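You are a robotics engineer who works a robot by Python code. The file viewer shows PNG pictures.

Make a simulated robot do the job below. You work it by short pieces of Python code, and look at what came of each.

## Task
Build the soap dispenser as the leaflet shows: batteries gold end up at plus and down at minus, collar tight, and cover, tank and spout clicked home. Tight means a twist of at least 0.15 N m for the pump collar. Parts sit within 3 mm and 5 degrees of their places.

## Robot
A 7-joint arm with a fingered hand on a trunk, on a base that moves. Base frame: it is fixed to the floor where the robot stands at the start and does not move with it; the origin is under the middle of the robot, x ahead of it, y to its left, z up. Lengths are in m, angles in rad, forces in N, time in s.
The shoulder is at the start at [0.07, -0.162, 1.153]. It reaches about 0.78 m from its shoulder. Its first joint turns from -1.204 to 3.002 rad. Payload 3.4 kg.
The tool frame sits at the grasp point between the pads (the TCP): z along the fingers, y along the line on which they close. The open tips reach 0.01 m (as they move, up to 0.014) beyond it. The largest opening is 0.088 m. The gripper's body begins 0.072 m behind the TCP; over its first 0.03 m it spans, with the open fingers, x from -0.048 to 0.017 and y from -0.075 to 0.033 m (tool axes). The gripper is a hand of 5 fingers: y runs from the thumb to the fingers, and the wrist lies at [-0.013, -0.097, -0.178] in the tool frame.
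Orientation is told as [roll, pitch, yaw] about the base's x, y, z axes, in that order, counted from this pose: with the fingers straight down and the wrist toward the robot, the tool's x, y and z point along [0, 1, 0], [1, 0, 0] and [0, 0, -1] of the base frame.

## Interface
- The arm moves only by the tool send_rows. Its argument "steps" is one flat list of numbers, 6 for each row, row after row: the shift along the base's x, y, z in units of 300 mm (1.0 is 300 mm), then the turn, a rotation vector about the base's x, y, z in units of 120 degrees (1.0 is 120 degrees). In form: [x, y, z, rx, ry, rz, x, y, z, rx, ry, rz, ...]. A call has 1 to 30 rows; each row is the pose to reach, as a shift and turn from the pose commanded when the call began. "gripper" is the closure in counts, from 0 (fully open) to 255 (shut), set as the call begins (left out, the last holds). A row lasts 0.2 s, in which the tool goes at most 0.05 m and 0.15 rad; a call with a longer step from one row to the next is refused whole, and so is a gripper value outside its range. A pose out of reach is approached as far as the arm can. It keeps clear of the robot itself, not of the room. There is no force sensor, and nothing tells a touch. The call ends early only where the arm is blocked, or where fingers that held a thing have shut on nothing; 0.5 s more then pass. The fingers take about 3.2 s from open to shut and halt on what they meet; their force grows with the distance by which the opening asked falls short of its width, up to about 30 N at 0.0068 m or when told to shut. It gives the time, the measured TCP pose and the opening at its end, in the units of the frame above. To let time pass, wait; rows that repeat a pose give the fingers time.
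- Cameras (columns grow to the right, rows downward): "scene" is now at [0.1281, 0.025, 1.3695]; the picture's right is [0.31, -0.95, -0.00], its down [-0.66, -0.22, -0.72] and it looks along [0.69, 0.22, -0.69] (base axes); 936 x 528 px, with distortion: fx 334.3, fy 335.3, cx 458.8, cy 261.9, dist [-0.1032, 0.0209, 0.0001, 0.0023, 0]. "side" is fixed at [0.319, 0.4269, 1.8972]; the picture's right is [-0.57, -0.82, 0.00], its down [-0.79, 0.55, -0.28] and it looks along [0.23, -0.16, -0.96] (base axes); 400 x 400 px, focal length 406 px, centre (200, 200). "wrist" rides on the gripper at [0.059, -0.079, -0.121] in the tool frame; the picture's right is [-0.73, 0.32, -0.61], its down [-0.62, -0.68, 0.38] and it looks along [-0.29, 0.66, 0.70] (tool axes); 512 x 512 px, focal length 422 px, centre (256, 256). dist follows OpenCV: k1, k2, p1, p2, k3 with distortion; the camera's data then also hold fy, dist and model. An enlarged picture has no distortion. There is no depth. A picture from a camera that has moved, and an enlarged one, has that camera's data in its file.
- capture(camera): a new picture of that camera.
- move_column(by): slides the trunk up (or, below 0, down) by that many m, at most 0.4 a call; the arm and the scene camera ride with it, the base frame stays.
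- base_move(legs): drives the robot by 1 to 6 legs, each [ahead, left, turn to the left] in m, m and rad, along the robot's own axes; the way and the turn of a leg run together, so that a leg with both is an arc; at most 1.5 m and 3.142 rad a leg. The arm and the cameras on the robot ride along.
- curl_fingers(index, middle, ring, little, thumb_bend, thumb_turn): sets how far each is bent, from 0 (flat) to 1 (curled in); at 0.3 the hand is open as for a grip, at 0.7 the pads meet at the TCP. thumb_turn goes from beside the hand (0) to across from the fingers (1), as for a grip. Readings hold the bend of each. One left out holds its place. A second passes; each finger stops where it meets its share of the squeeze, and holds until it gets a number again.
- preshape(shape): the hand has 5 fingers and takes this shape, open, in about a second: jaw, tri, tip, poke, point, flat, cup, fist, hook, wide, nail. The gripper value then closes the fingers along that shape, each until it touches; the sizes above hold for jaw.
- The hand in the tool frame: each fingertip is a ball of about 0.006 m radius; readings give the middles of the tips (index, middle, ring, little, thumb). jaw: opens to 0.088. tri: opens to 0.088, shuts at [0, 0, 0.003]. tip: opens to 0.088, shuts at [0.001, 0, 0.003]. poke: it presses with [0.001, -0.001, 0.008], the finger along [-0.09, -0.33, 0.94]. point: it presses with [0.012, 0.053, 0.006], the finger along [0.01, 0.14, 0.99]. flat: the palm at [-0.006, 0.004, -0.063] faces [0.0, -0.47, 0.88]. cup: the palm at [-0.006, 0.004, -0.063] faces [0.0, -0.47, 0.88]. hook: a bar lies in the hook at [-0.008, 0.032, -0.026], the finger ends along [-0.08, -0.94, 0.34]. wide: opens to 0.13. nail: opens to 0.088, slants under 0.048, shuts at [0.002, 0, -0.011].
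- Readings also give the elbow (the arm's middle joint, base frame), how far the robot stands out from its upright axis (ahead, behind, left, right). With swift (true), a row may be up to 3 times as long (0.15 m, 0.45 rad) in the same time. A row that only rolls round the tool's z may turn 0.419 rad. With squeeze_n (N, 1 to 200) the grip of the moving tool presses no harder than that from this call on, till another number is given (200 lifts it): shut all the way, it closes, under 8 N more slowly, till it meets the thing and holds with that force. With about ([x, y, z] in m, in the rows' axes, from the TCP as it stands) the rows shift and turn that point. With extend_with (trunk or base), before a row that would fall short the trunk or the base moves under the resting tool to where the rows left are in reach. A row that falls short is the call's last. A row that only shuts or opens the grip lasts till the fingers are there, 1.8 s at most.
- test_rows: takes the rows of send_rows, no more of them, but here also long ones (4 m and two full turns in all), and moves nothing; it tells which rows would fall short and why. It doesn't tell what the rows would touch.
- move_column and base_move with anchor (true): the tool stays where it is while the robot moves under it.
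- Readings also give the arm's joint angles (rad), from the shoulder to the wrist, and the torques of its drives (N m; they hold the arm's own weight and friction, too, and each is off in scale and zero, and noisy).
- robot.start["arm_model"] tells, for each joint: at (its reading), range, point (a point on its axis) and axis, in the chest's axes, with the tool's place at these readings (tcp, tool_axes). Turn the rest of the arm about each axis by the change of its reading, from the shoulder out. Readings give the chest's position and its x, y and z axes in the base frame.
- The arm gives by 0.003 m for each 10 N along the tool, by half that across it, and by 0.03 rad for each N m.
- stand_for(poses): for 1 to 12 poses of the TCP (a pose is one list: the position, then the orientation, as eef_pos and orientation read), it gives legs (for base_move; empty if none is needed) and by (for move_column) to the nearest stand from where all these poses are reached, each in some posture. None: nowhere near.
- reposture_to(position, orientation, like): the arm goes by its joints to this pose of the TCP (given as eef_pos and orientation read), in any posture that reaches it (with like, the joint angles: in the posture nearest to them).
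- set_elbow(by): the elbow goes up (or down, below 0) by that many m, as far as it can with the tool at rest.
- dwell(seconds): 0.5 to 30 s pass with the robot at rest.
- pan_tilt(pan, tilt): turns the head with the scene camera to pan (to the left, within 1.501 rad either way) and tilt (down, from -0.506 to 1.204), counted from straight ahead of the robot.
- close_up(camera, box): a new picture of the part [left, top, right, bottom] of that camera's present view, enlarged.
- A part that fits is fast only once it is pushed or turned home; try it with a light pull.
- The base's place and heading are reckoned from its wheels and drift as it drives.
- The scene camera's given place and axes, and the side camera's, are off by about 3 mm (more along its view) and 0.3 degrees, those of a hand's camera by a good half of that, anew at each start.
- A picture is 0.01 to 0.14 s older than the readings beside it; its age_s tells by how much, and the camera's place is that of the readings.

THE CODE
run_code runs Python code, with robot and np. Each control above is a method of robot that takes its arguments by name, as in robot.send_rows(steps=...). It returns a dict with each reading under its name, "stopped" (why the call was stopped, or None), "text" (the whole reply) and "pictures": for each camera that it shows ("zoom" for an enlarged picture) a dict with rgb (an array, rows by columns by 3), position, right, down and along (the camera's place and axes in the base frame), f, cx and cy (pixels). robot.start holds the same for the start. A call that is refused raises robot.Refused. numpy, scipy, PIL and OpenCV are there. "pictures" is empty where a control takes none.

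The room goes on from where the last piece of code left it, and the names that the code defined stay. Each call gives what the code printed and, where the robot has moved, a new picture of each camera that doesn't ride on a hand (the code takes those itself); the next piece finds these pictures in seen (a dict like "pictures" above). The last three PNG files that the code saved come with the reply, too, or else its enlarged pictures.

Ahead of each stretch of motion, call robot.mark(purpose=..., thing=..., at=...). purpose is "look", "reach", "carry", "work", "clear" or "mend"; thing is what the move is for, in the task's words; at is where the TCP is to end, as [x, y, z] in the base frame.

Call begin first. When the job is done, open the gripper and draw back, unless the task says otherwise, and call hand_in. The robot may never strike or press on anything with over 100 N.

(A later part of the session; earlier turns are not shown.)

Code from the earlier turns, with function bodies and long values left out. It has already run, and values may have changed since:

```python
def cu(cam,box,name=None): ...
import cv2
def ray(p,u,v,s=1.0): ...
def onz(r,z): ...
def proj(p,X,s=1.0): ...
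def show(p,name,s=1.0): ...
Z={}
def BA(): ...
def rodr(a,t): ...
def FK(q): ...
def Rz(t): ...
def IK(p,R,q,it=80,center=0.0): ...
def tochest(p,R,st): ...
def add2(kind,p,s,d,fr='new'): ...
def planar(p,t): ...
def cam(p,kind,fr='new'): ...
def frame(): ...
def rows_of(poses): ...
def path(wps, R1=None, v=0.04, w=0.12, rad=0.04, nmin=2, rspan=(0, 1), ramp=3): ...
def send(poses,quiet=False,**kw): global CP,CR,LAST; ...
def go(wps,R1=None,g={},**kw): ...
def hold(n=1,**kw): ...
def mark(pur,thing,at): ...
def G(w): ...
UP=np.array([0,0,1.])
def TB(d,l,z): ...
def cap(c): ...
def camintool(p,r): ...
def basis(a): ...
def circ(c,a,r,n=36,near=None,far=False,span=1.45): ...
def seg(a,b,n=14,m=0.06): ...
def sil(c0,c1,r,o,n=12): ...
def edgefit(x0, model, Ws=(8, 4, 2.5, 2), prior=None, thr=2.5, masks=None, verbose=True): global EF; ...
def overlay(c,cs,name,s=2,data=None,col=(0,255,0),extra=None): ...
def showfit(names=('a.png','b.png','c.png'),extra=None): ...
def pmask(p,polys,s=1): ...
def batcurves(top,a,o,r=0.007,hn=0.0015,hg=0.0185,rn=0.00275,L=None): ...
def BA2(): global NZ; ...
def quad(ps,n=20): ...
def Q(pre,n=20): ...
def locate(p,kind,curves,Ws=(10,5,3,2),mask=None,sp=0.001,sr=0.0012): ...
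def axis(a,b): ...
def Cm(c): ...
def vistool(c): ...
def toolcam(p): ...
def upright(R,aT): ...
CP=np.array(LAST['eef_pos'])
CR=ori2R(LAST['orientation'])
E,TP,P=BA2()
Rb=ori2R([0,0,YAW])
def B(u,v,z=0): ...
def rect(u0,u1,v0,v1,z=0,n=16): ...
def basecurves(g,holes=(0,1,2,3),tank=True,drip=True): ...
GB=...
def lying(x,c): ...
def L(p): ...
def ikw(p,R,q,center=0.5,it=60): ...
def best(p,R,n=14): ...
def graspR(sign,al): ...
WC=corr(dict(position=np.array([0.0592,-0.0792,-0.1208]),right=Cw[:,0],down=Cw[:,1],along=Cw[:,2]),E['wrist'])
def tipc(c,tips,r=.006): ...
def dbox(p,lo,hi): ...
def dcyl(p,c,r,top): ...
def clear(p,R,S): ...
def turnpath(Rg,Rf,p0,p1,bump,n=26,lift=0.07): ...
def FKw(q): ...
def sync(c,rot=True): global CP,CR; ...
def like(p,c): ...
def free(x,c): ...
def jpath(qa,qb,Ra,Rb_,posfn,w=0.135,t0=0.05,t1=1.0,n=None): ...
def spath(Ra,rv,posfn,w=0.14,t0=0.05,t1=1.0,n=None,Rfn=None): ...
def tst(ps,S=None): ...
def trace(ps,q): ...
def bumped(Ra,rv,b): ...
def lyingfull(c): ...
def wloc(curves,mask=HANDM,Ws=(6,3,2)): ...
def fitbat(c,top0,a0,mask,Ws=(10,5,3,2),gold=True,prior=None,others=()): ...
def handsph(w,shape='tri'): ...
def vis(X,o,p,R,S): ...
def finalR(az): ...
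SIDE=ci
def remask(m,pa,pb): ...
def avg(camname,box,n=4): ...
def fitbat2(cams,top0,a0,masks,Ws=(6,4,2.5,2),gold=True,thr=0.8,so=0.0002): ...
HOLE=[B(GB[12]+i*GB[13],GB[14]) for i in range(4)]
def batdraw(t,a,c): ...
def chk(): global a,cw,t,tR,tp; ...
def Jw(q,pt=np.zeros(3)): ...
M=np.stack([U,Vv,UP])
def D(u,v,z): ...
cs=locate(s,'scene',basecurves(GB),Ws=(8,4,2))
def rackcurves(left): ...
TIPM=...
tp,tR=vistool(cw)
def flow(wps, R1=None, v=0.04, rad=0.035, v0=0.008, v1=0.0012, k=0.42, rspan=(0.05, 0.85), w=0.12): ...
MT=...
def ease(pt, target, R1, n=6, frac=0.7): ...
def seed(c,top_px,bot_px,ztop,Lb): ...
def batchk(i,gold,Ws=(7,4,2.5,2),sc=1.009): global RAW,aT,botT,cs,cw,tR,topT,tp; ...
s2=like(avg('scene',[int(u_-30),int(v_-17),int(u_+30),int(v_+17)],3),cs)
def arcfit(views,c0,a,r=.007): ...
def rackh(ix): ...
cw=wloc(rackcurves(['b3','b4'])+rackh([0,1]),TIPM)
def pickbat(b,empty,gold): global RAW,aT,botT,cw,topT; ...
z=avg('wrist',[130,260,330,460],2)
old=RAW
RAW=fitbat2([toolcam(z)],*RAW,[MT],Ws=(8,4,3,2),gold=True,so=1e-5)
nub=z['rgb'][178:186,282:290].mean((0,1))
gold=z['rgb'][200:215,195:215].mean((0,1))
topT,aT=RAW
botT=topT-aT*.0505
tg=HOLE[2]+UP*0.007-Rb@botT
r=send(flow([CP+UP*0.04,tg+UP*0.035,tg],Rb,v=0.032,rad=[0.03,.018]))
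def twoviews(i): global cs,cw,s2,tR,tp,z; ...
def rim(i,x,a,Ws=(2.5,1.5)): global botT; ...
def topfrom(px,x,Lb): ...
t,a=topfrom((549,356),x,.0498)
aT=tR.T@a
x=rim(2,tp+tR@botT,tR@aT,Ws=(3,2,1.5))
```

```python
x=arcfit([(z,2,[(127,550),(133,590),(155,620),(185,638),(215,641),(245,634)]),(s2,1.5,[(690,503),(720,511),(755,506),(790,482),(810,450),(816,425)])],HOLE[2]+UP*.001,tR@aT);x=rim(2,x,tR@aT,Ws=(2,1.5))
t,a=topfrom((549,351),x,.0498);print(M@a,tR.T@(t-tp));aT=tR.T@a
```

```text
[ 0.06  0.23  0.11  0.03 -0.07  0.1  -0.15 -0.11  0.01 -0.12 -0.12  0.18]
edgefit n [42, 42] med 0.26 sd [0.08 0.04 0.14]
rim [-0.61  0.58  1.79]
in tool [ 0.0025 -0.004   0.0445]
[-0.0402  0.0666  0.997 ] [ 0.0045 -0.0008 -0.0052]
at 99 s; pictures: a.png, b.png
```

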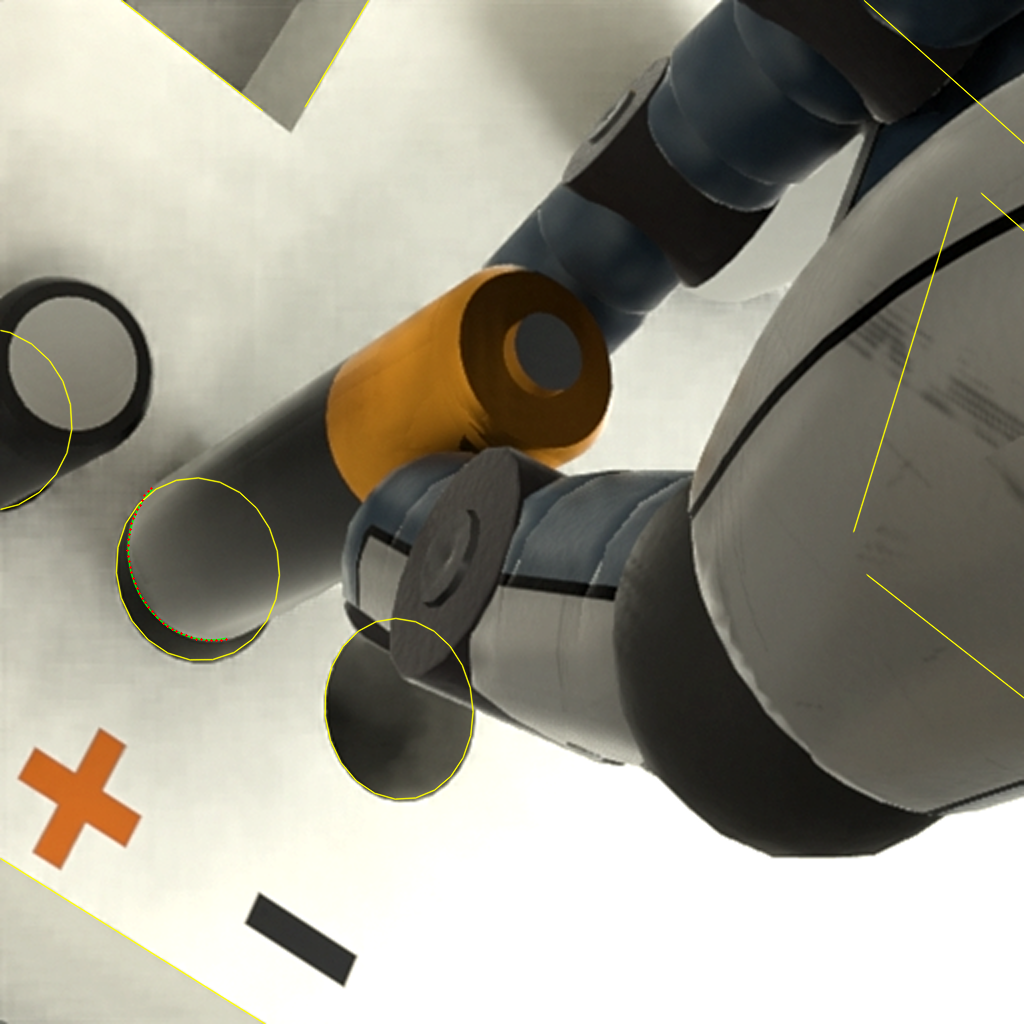

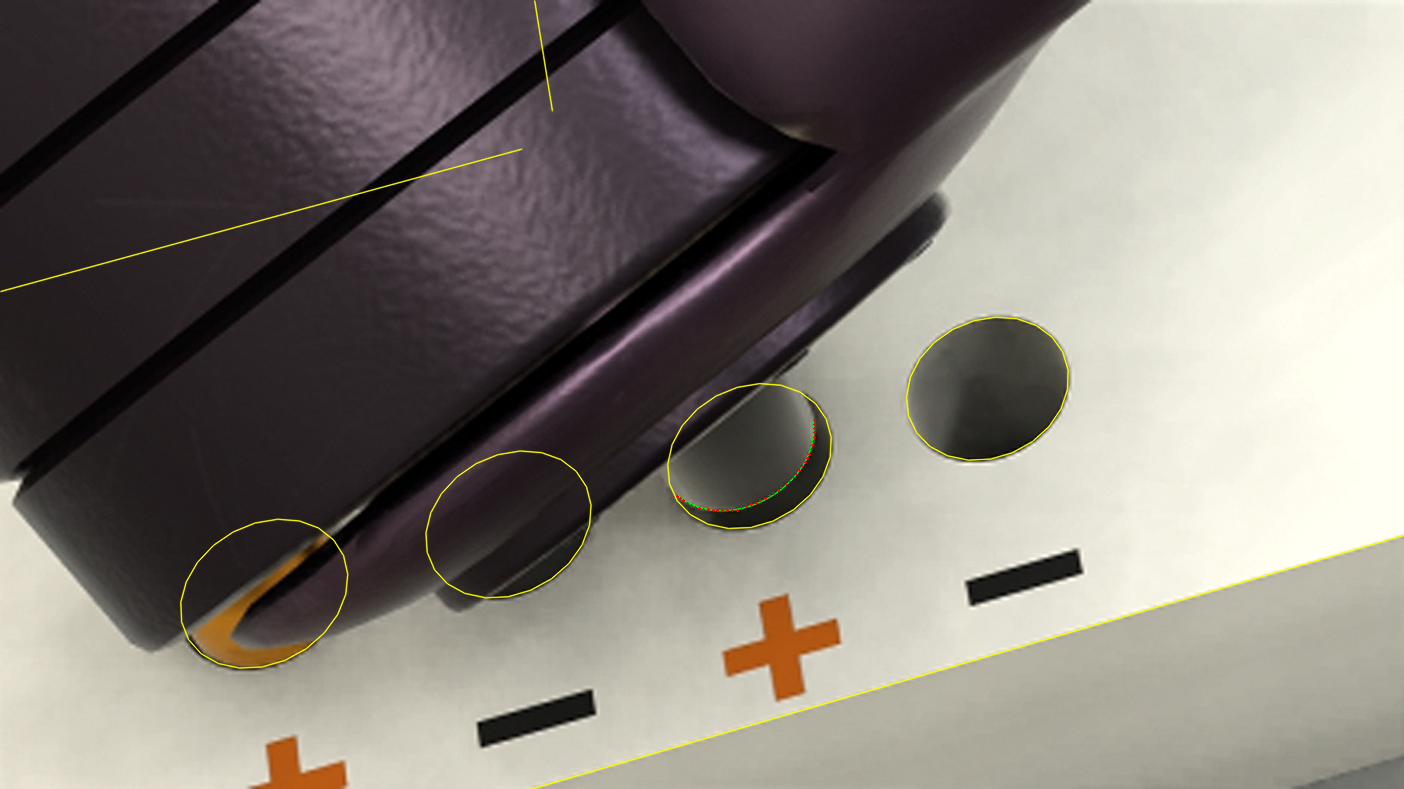

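```python
send([(CP+D(*d),CR) for d in [(.35,-.35,-.5),(.55,-.55,-1.2),(.6,-.6,-2.2),(.65,-.7,-3.4),(.7,-.8,-4.6),(.75,-.9,-5.5)]])
cw=wloc(basecurves(GB,holes=(3,)),TIPM);z=cu('wrist',[130,260,330,460]);z['rgb']=np.clip(z['rgb']*1.7,0,255).astype(np.uint8);show(z,'a.png',2)
```

```text
t 100.9 cmd [0.4748 0.6171 0.9314] err mm [-0.6  0.8  0.4] rot [0.    0.002 0.   ] w 0.0076 tq [11.97, -0.83, 4.12, 0.25, -0.55, -0.22, 0.03]
edgefit n [165] med 0.02 sd [0.27 0.21 0.13 0.97 1.11 0.76]
 loc wrist [-0.8 -0.   0.6 -0.4 -0.3 -0.5]
 vis-cmd [-0.2  1.1 -0.7]  vis-read (tool) [0.1 0.5 1.1]
at 101 s; pictures: scene, side, a.png
```

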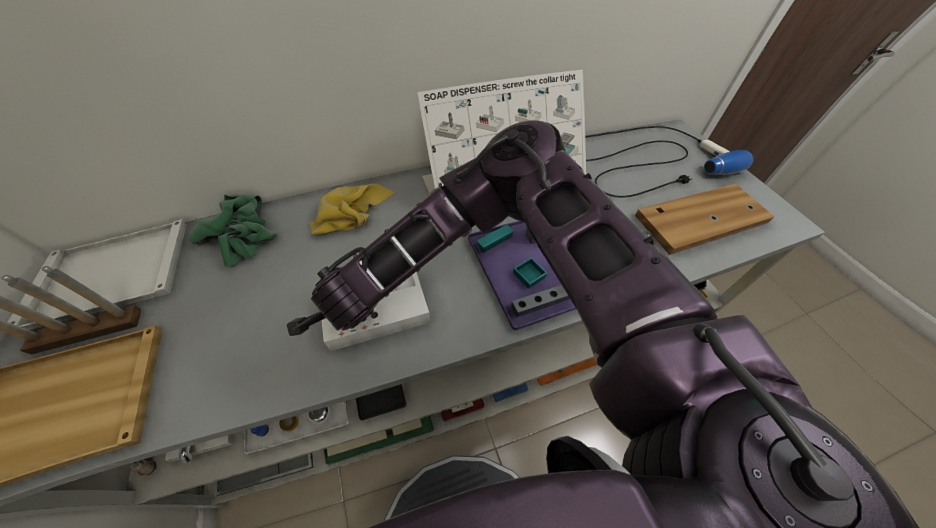

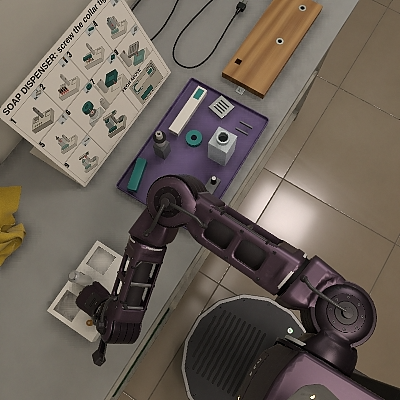

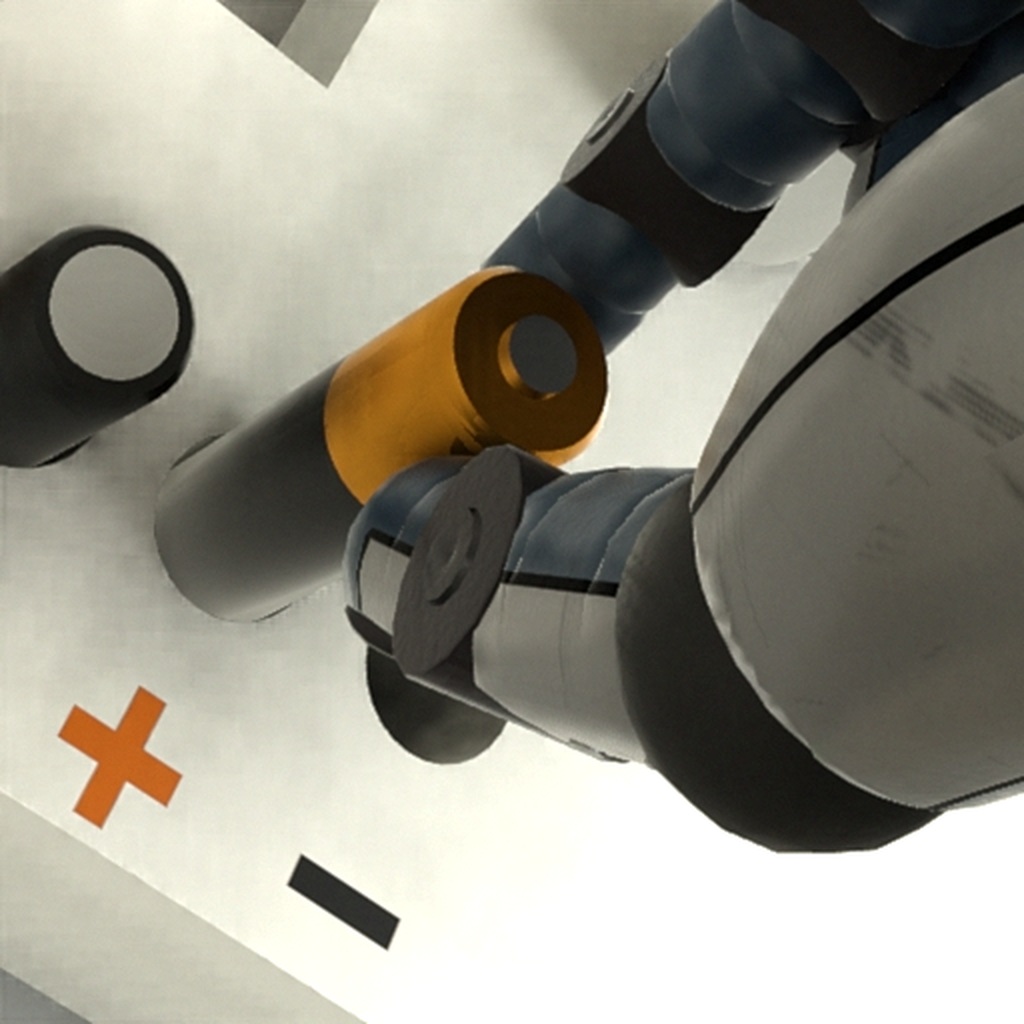

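```python
go([CP+D(1.5,-1.5,-20)],v=0.006)
mark('clear','battery (gold end up)',CP+UP*.03)
r=hold(2,gripper=G(0.028))
z=cu('wrist',[60,190,330,460]);show(z,'c.png',2)
GT=np.array([0.0011,-0.0022,-0.0055])
g=P['b4']-Rb@GT;mark('reach','battery (gold end down)',g)
r=send(flow([CP+UP*0.045,g+UP*0.055,g+UP*.016],Rb,v=0.045,rad=[0.025,.025],v1=.002))
cw=wloc(rackcurves(['b4'])+rackh([1,2]),TIPM);showfit(['b.png'])
sync(cw);send(ease(np.zeros(3),P['b4']-Rb@GT,Rb,n=5))
cw=wloc(rackcurves(['b4'])+rackh([1,2]),TIPM);tp,tR=vistool(cw);e=tR.T@(P['b4']-tp)-GT;print(e*1000)
assert abs(e[0])<0.0011
r=hold(3,gripper=G(0.0095),squeeze_n=5);print(r['fingertips'],r['bend'])
mark('carry','battery (gold end down)',HOLE[3]+UP*.02)
r=go([CP+UP*0.03],v=0.009);print(r['fingertips'])
z=avg('wrist',[130,260,330,460],2)
RAW=fitbat2([toolcam(z)],GT+e,[0,0,-1],[MT],Ws=(10,5,2.5,2),gold=False,so=1e-5);print(RAW,GT+e);showfit()
```

```text
t 102.6 cmd [0.474  0.6151 0.9114] err mm [-1.1  1.3  0.4] rot [ 0.001  0.001 -0.001] w 0.0093 tq [12.2, -0.61, 4.07, 0.72, -0.41, -0.19, -0.01]
t 104.0 cmd [0.474  0.6151 0.9114] err mm [-1.2  1.3  0.6] rot [ 0.001  0.001 -0.001] w 0.0264 tq [12.01, -0.41, 4.0, 0.45, -0.46, -0.16, 0.0]
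t 108.1 cmd [0.5846 0.215  0.9179] err mm [-1.6  0.   1.1] rot [ 0.    -0.001 -0.001] w 0.0265 tq [4.0, -0.02, 3.91, 1.03, -0.33, 0.29, 0.07]
edgefit n [184] med 0.39 sd [0.23 0.23 0.26 1.09 1.09 0.98]
 loc wrist [-1.   1.2  0.9  0.2 -0.1 -0.2]
 vis-cmd [-0.1 -0.5 -0.9]  vis-read (tool) [-1.1  1.2  2. ]
sync mm [-0.1 -0.5 -0.9] [-0.0006 -0.0005  0.0001]
t 109.6 cmd [0.5846 0.215  0.9019] err mm [0.  1.1 2.2] rot [ 0.    -0.001 -0.001] w 0.0265 tq [4.13, 0.65, 3.7, 1.17, -0.34, 0.17, 0.04]
edgefit n [191] med 0.38 sd [0.21 0.21 0.24 1.09 1.09 0.97]
 loc wrist [-0.9  0.3  0.4  0.4  0.1  0.3]
 vis-cmd [0.7 0.9 1.1]  vis-read (tool) [-0.5  0.6  1.1]
[-0.498  -1.0232  1.0591]
t 111.1 cmd [0.5846 0.215  0.9019] err mm [0.1 1.8 1.4] rot [-0.     0.001 -0.001] w 0.0086 tq [4.84, 0.46, 3.74, 0.91, -0.29, 0.25, 0.0]
[[0.0003, 0.0091, 0.0036], [-0.0078, -0.0031, -0.0438], [-0.0208, -0.0056, -0.0496], [-0.0313, -0.0061, -0.0548], [0.0008, -0.0117, 0.0029]] [0.65, 0.96, 0.98, 0.99, 0.66, 1.0]
t 112.8 cmd [0.5846 0.215  0.9319] err mm [-0.9  0.5  1.3] rot [-0.     0.001 -0.001] w 0.009 tq [4.69, -0.46, 4.28, 1.17, -0.19, 0.22, 0.02]
[[-0.0007, 0.011, 0.005], [-0.0069, -0.0027, -0.0432], [-0.021, -0.0051, -0.05], [-0.0301, -0.006, -0.0547], [-0.0004, -0.0129, 0.003]]
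edgefit n [120] med 0.23 sd [0.22 0.33 0.47 0.11 0.18 0.01 0.01]
[-0. -0.]
(array([-0.0001, -0.0029, -0.0058]), array([-0.0154,  0.0324, -0.9994])) [ 0.0006 -0.0032 -0.0044]
at 113 s; pictures: scene, side, c.png, b.png, a.png
```

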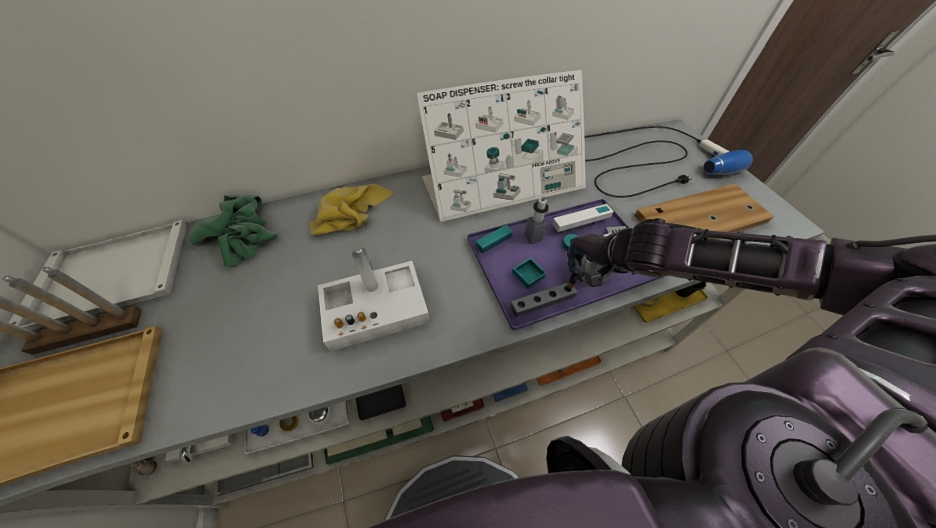

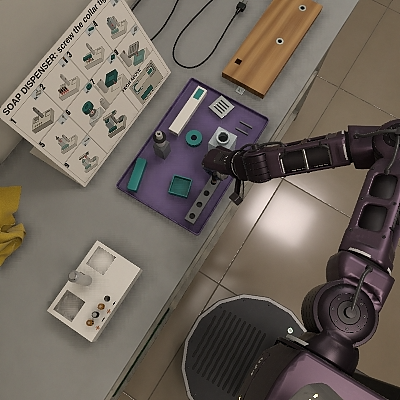

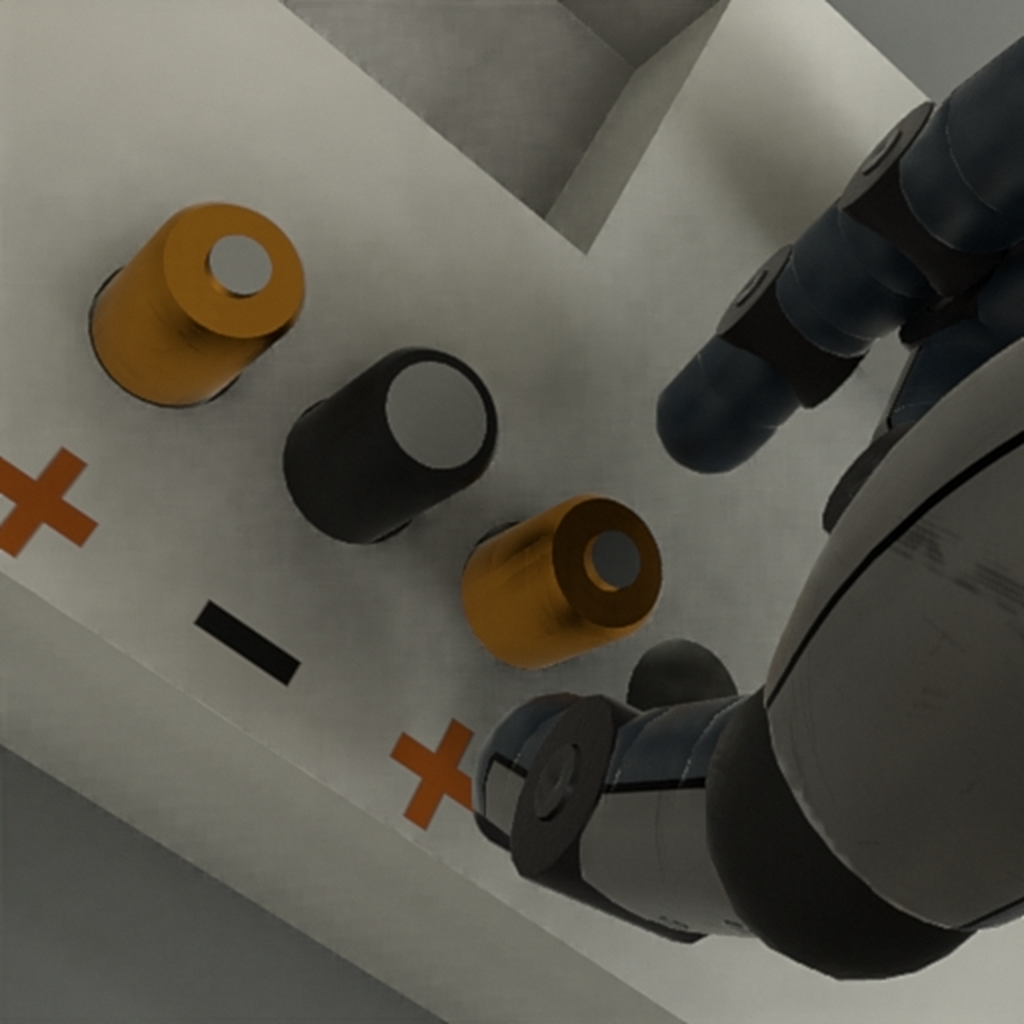

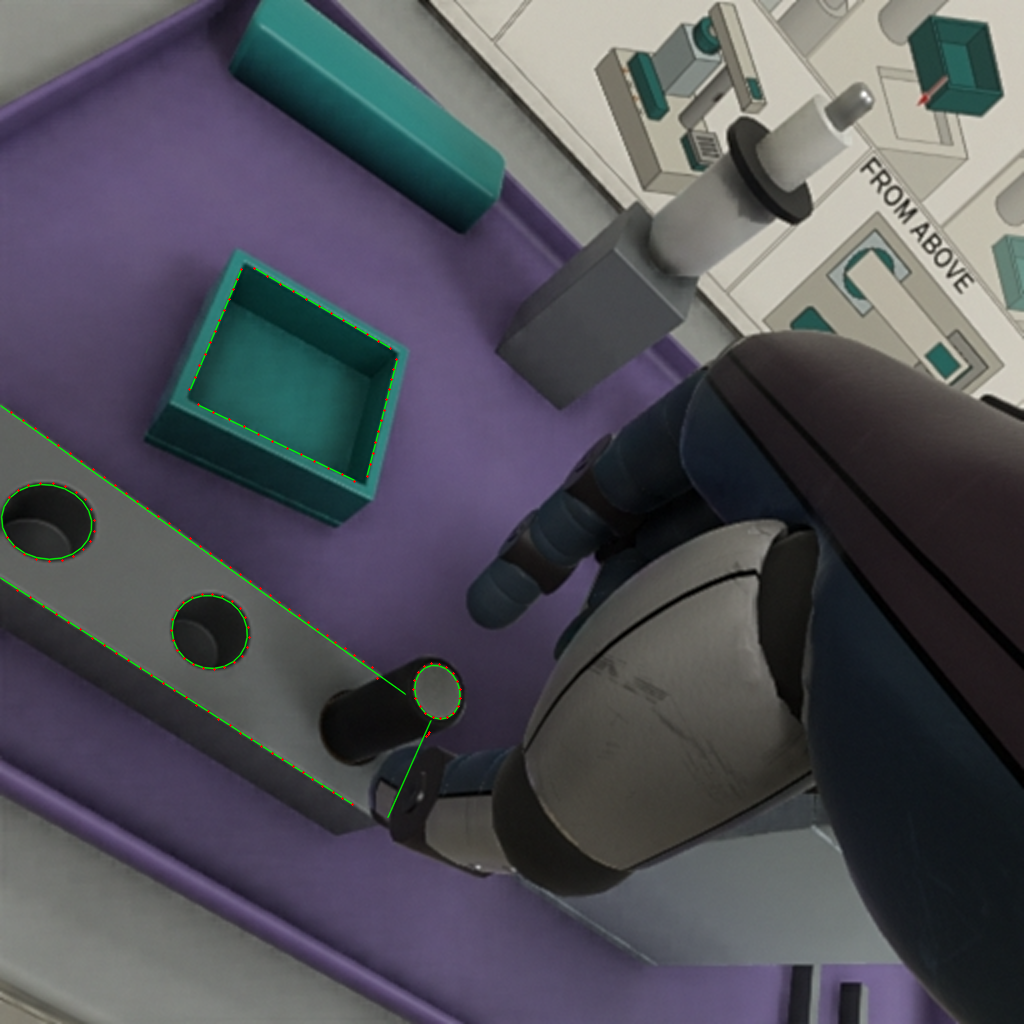

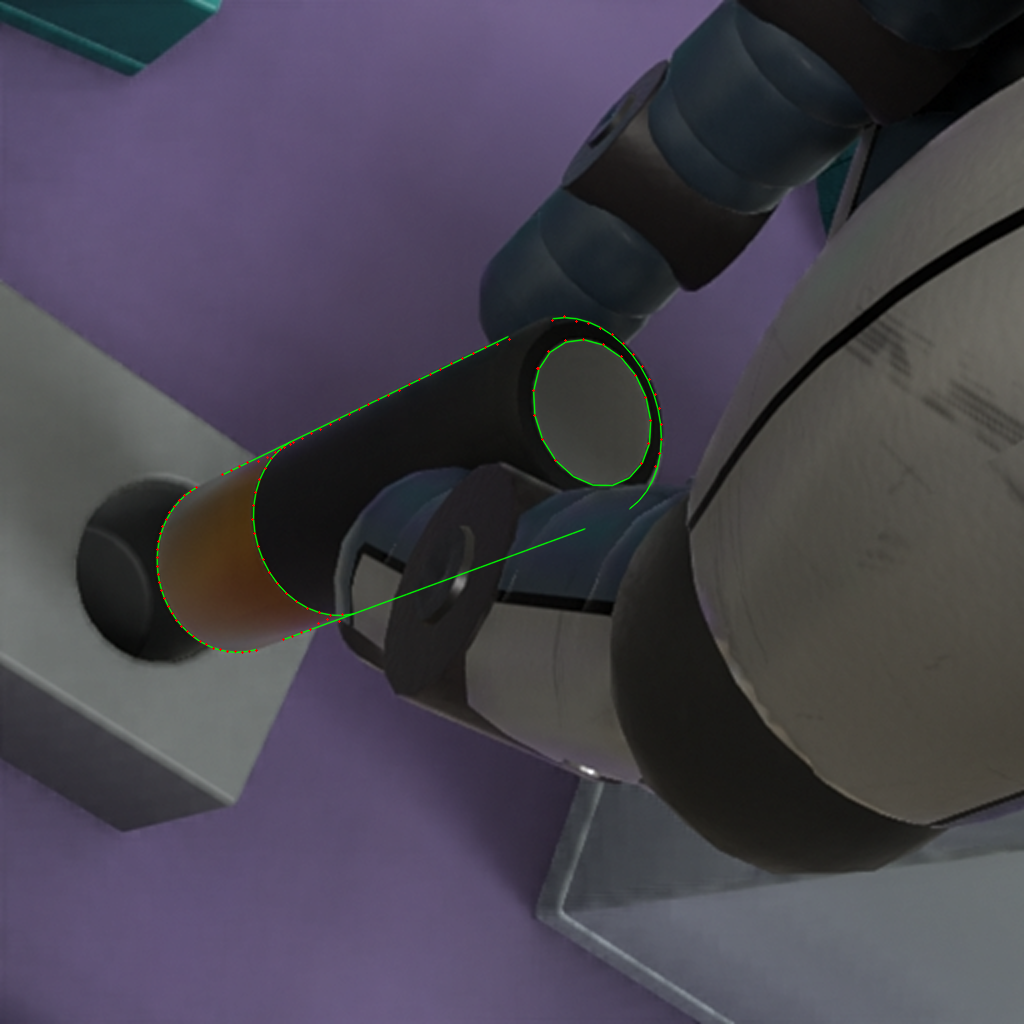

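```python
topT,aT=RAW;botT=WC['position']+(topT-aT*.0481-WC['position'])*1.009
R1=Rz(-0.13)@Rb;tg=HOLE[3]+UP*0.006-R1@botT+D(.8,-.6,0)
ps=flow([CP+UP*0.05,tg+UP*0.035,tg],R1,v=0.036,rad=[0.035,.018])
t_=robot.test_rows(steps=rows_of(ps))['text'];print(t_[:100]);assert t_.startswith('every')
r=send(ps);print(r['fingertips'])
twoviews(3)
RAW=fitbat2([toolcam(z)],*RAW,[MT],Ws=(12,6,3,2),gold=False,so=1e-5);print(RAW);showfit(['c.png'])
topT,aT=RAW;botT=WC['position']+(topT-aT*.0481-WC['position'])*1.009;print(L(tp+tR@botT)-L(HOLE[3]))
x=rim(3,tp+tR@botT,tR@aT,Ws=(4,2,1.5))
```

```text
every row is in reach
fingertips at the last pose, as now bent (base frame): [[0.494, 0.604, 0.938],
t 117.3 cmd [0.4835 0.5992 0.9405] err mm [0.2 2.3 1.7] rot [ 0.001  0.005 -0.001] w 0.0084 tq [11.98, -0.53, 3.63, -0.35, -0.43, -0.24, -0.02]
[[-0.0007, 0.011, 0.005], [-0.0074, -0.003, -0.0418], [-0.0208, -0.0052, -0.0465], [-0.0312, -0.0048, -0.0531], [-0.0004, -0.0129, 0.003]]
edgefit n [150] med 0.01 sd [0.27 0.23 0.13 1.01 1.12 0.72]
 loc wrist [ 0.3 -0.2 -0.7  0.   0.1  0.6]
 vis-cmd [0.8 2.  0.6]  vis-read (tool) [-0.5  0.5  1.1]
edgefit n [153] med 0.01 sd [0.6  0.59 0.32 0.86 0.88 0.67]
 loc scene [-0.1  0.2 -0.3 -0.2  0.   0.2]
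edgefit n [116] med 0.21 sd [0.23 0.35 0.48 0.12 0.18 0.01 0.01]
[0. 0.]
(array([-0.0001, -0.0033, -0.0057]), array([-0.0209, -0.0108, -0.9997]))
[-0.8427  2.401   6.4365]
edgefit n [42, 42] med 0.24 sd [0.07 0.04 0.13]
rim [-0.61  2.64  5.62]
in tool [ 0.0002 -0.0019  0.0447]
at 117 s; pictures: scene, side, c.png, a.png, b.png
```

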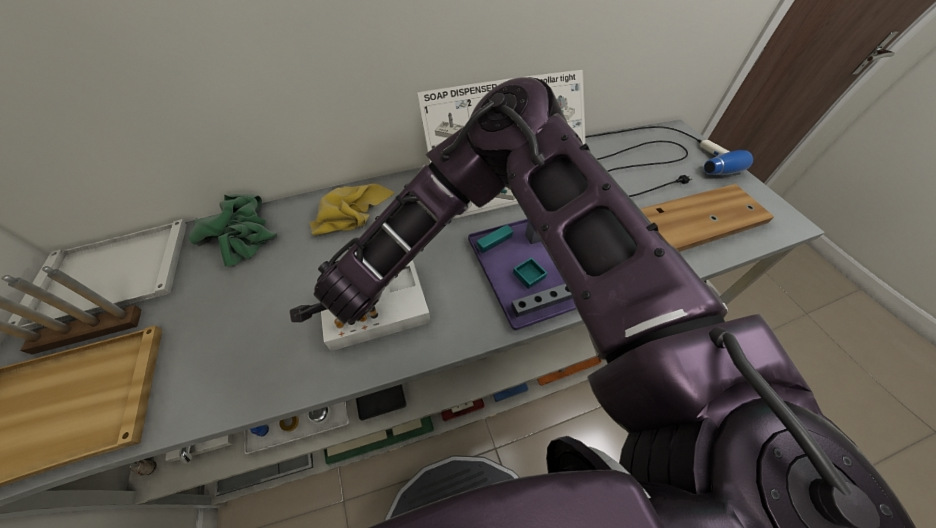

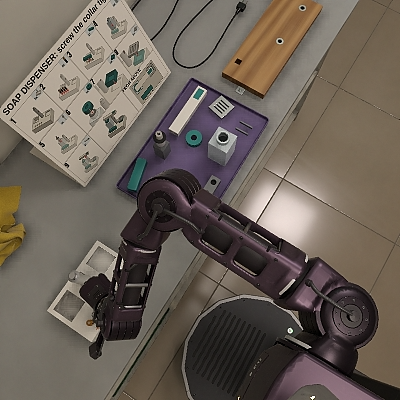

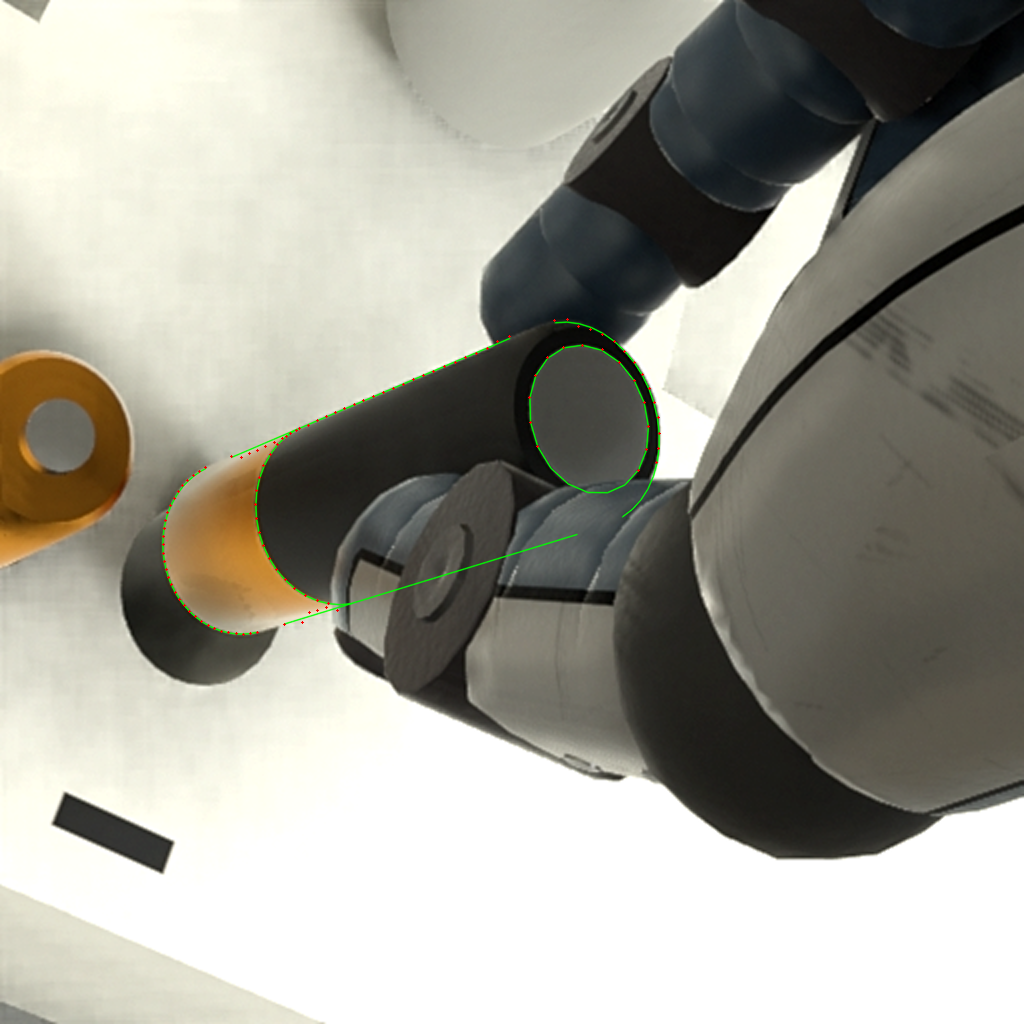

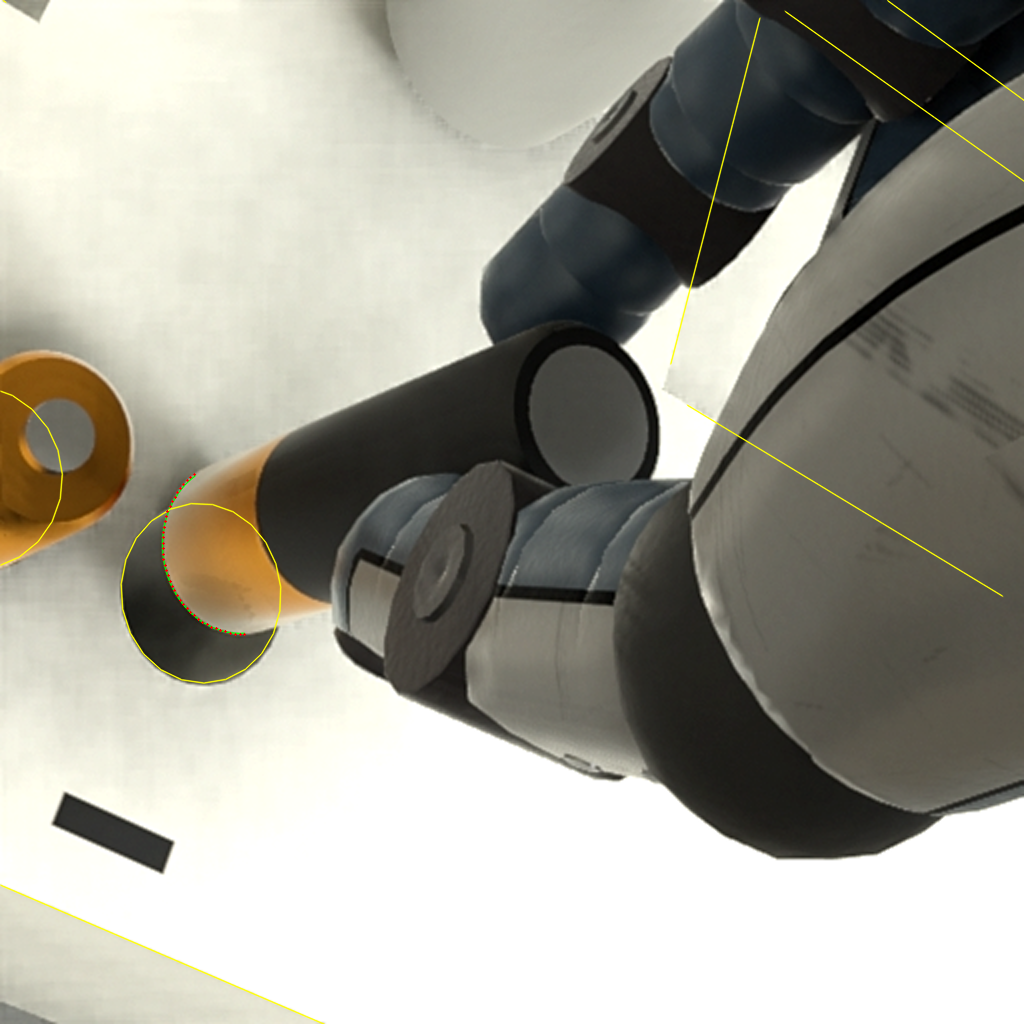

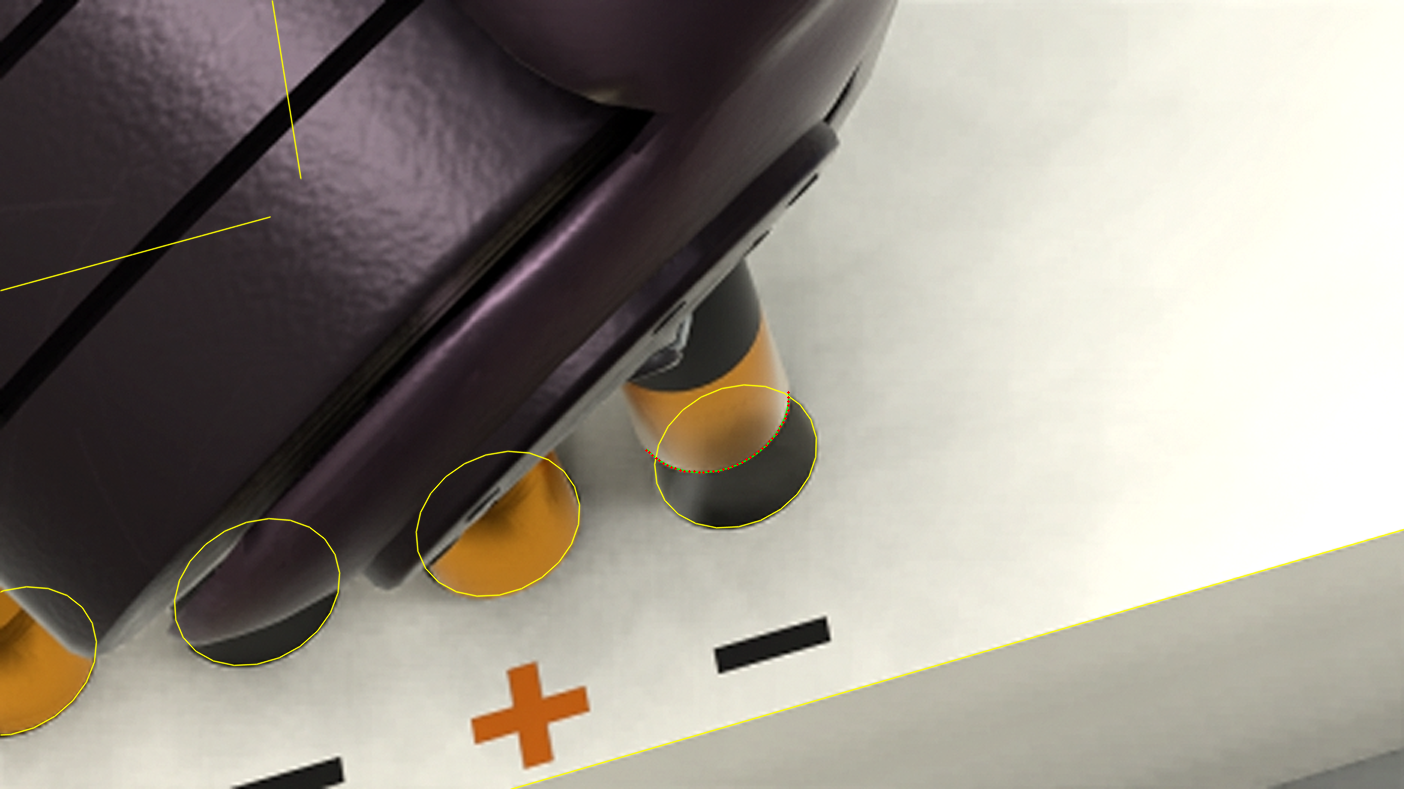

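```python
send(ease(np.zeros(3),CP+D(.45,-2.3,-3.7),CR,n=5,frac=.6))
twoviews(3);x=rim(3,tp+tR@botT,tR@aT,Ws=(4,2,1.5))
```

```text
t 118.7 cmd [0.4815 0.5979 0.9368] err mm [0.3 1.3 0.2] rot [ 0.001  0.003 -0.001] w 0.0084 tq [11.84, -0.27, 3.69, 0.0, -0.51, -0.35, 0.06]
edgefit n [150] med 0.02 sd [0.26 0.23 0.13 1.   1.12 0.71]
 loc wrist [-1.3  0.3  0.3 -0.1 -0.5 -0.1]
 vis-cmd [0.9 2.  0.1]  vis-read (tool) [0.5 0.8 0.1]
edgefit n [141] med 0.01 sd [0.6  0.6  0.33 0.88 0.88 0.68]
 loc scene [-0.1  0.3 -0.3 -0.1  0.1  0.4]
edgefit n [42, 42] med 0.23 sd [0.08 0.04 0.13]
rim [0.09 0.59 1.31]
in tool [ 0.     -0.0018  0.0449]
at 119 s; pictures: scene, side, a.png, b.png
```

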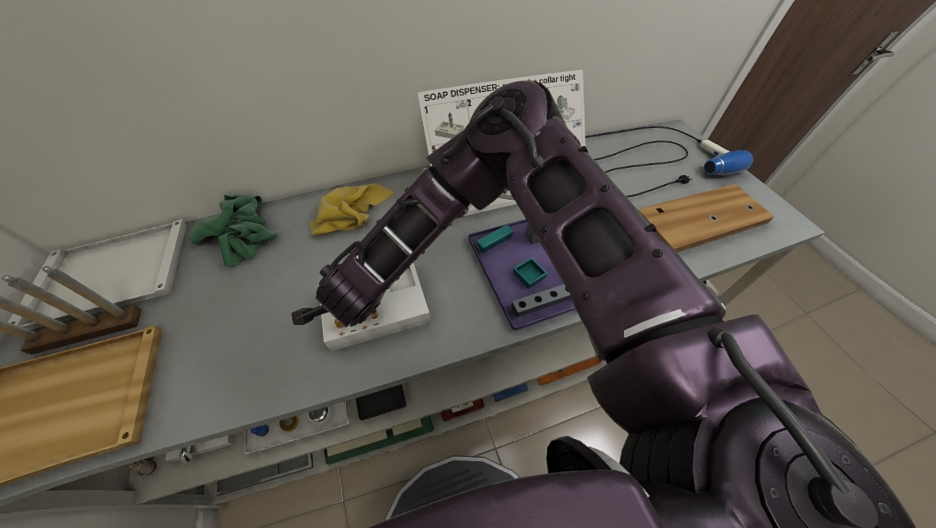

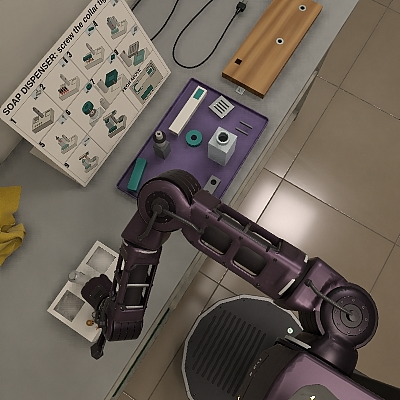

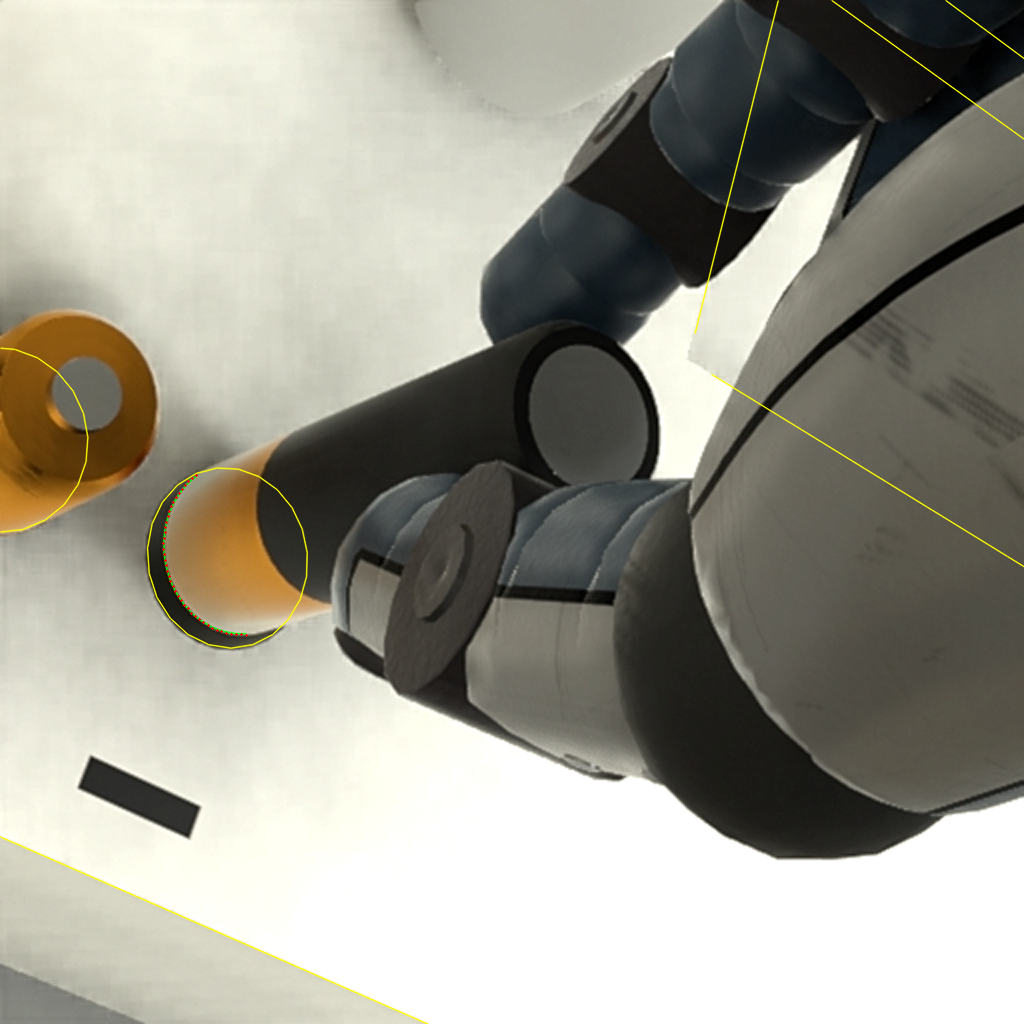

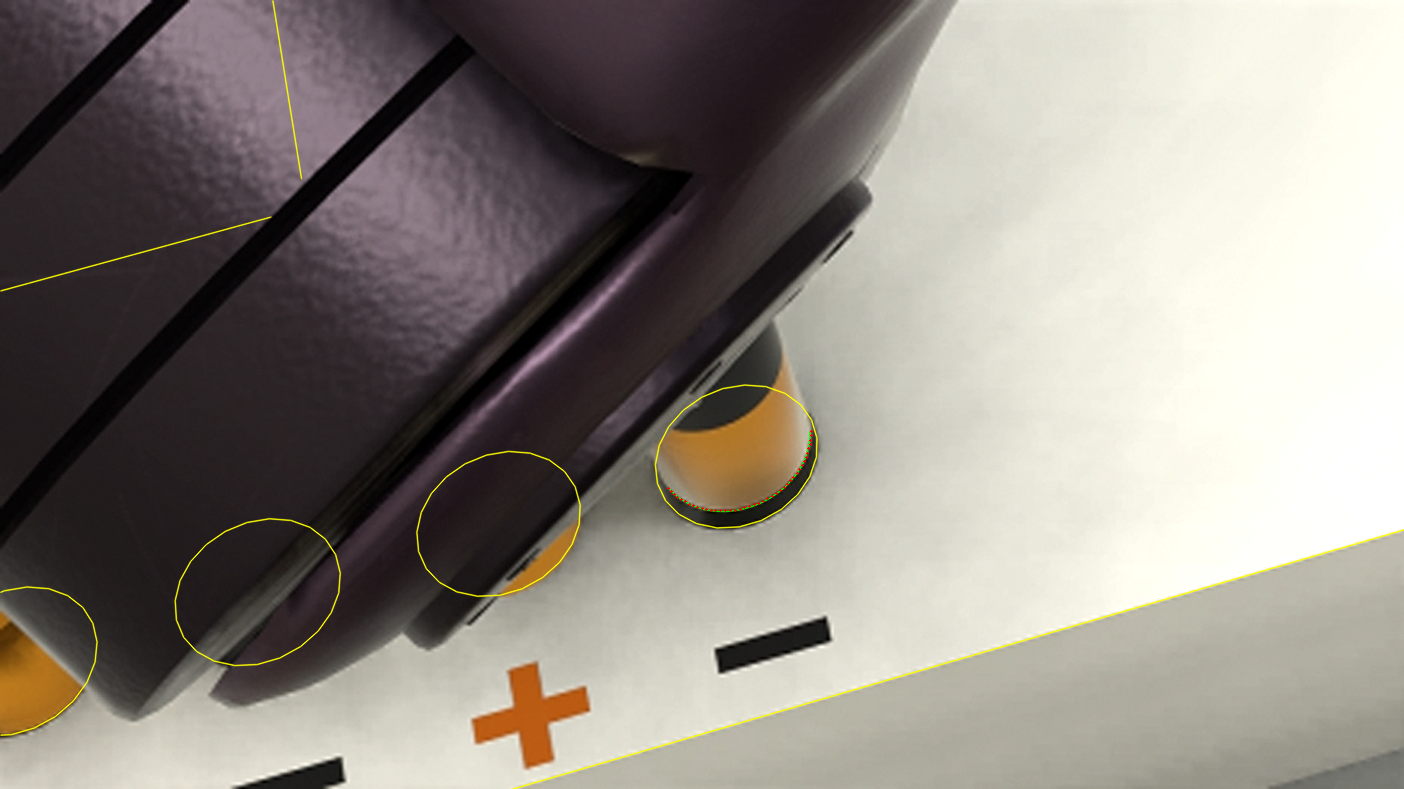

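```python
z0=cu('wrist',[130,260,330,460])
send([(CP+D(*d),CR) for d in [(0,-.3,-.5),(-.05,-.45,-1.2),(-.05,-.45,-2.2),(-.1,-.45,-3.4),(-.1,-.4,-4.6),(-.1,-.4,-5.5)]])
cw=wloc(basecurves(GB,holes=()),TIPM);tp,tR=vistool(cw);z=cu('wrist',[130,260,330,460]);show(z,'c.png',2)
c=toolcam(z);t=edgefit(RAW[0],lambda x:[(c,[circ(x,RAW[1],.005,30)])],Ws=(6,3,2),prior=lambda x:np.array([(x[1]-RAW[0][1])/1e-4]));print(t-RAW[0],L(tp+tR@botT)-L(HOLE[3]))
assert np.linalg.norm(t-RAW[0])<.0008 and L(tp+tR@botT)[2]<-3
go([CP+D(-.7,.4,-19)],v=0.006)
mark('clear','battery (gold end down)',CP+UP*.03)
r=hold(2,gripper=G(0.026))
z=cu('wrist',[0,130,330,460]);show(z,'c.png',2)
def rbox(c,R,dims,o,rv=0,rt=0,rb=0,n=16,inner=False):
    # c: middle of the bottom face; outline edges as seen from o
    ol=R.T@(o-c);a,b,h=dims[0]/2,dims[1]/2,dims[2];out=[]
    def edge(p0,p1,n1,n2,r):
        p0,p1,n1,n2=map(lambda v:np.array(v,float),(p0,p1,n1,n2));v1=(ol-p0)@n1>0;v2=(ol-p0)@n2>0
        if v1==v2:
            if inner and v1: out.append(c+seg(p0,p1,n)@R.T)
            return
        d=np.array([(ol-p0)@n1,(ol-p0)@n2]);m=np.abs(d[::-1])/np.linalg.norm(d);off=r*((m[0]-1)*n1+(m[1]-1)*n2)
        ln=np.linalg.norm(p1-p0);out.append(c+seg(p0+off,p1+off,n,m=min(.3,.03+max(rv,rt)*1.2/ln))@R.T)
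    for s in (1,-1):
        for zz,nz,r in ((h,1,rt),(0,-1,rb)):
            edge((-a,s*b,zz),(a,s*b,zz),(0,s,0),(0,0,nz),r);edge((s*a,-b,zz),(s*a,b,zz),(s,0,0),(0,0,nz),r)
        for t in (1,-1): edge((s*a,t*b,0),(s*a,t*b,h),(s,0,0),(0,t,0),rv)
    return out
def Ry_(y): return Rz(y-np.pi/2)   # object x along the robot's right at heading y
cc=[cam(Z['cov_sc'],'scene','old'),like(Z['cov_si'],SIDE),Z['covw'],cam(Z['cov_wr'],'wrist','old'),cam(Z['tray2'],'scene')]
a_=onz(ray(cc[1],390,450,2.5),.875);b_=onz(ray(cc[1],237,892,2.5),.875);m=(a_+b_)/2;y0=np.arctan2(*(a_-b_)[1::-1])+np.pi/2;print(m,y0,np.linalg.norm(a_-b_))
xc=edgefit([m[0],m[1],.8536,y0*.05,.088,.026,.022],lambda x:[(c,rbox(x[:3],Ry_(x[3]/.05),x[4:7],c['position'],.003,.003,.001)) for c in cc],Ws=(10,6,3,2));print(xc,xc[3]/.05,L(xc[:3]));showfit(['a.png','b.png'])
```

```text
t 120.3 cmd [0.4811 0.5978 0.9313] err mm [0.4 1.3 1.7] rot [ 0.001  0.003 -0.001] w 0.0084 tq [11.86, 0.49, 3.51, 0.2, -0.49, -0.26, 0.02]
edgefit n [150] med 0.01 sd [0.26 0.22 0.13 1.   1.11 0.71]
 loc wrist [-0.5  0.4 -0.1  0.2 -0.2  0. ]
 vis-cmd [0.7 1.3 0.5]  vis-read (tool) [-0.1  0.4  1.2]
edgefit n [26] med 0.03 sd [0.09 0.1  0.16]
[ 0. -0. -0.] [ 0.5541 -0.294  -3.8254]
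t 121.9 cmd [0.4812 0.5986 0.9123] err mm [0.8 1.5 1.1] rot [ 0.001  0.003 -0.001] w 0.0084 tq [12.6, -0.5, 3.21, -0.17, -0.35, -0.22, 0.05]
t 123.5 cmd [0.4812 0.5986 0.9123] err mm [0.7 1.6 1.3] rot [ 0.001  0.003 -0.001] w 0.0238 tq [12.24, 0.03, 3.42, -0.06, -0.43, -0.28, 0.02]
[0.7167 0.3702 0.875 ] 0.6944280236801867 0.090956566661118
edgefit n [94, 94, 71, 91, 91] med 0.25 sd [0.09 0.04 0.13 0.09 0.07 0.14 0.14]
[0.7173 0.3704 0.8524 0.0343 0.0911 0.0257 0.0231] 0.6850112802680377 [403.8897 154.5738 -38.4044]
at 124 s; pictures: scene, side, c.png, a.png, b.png
```

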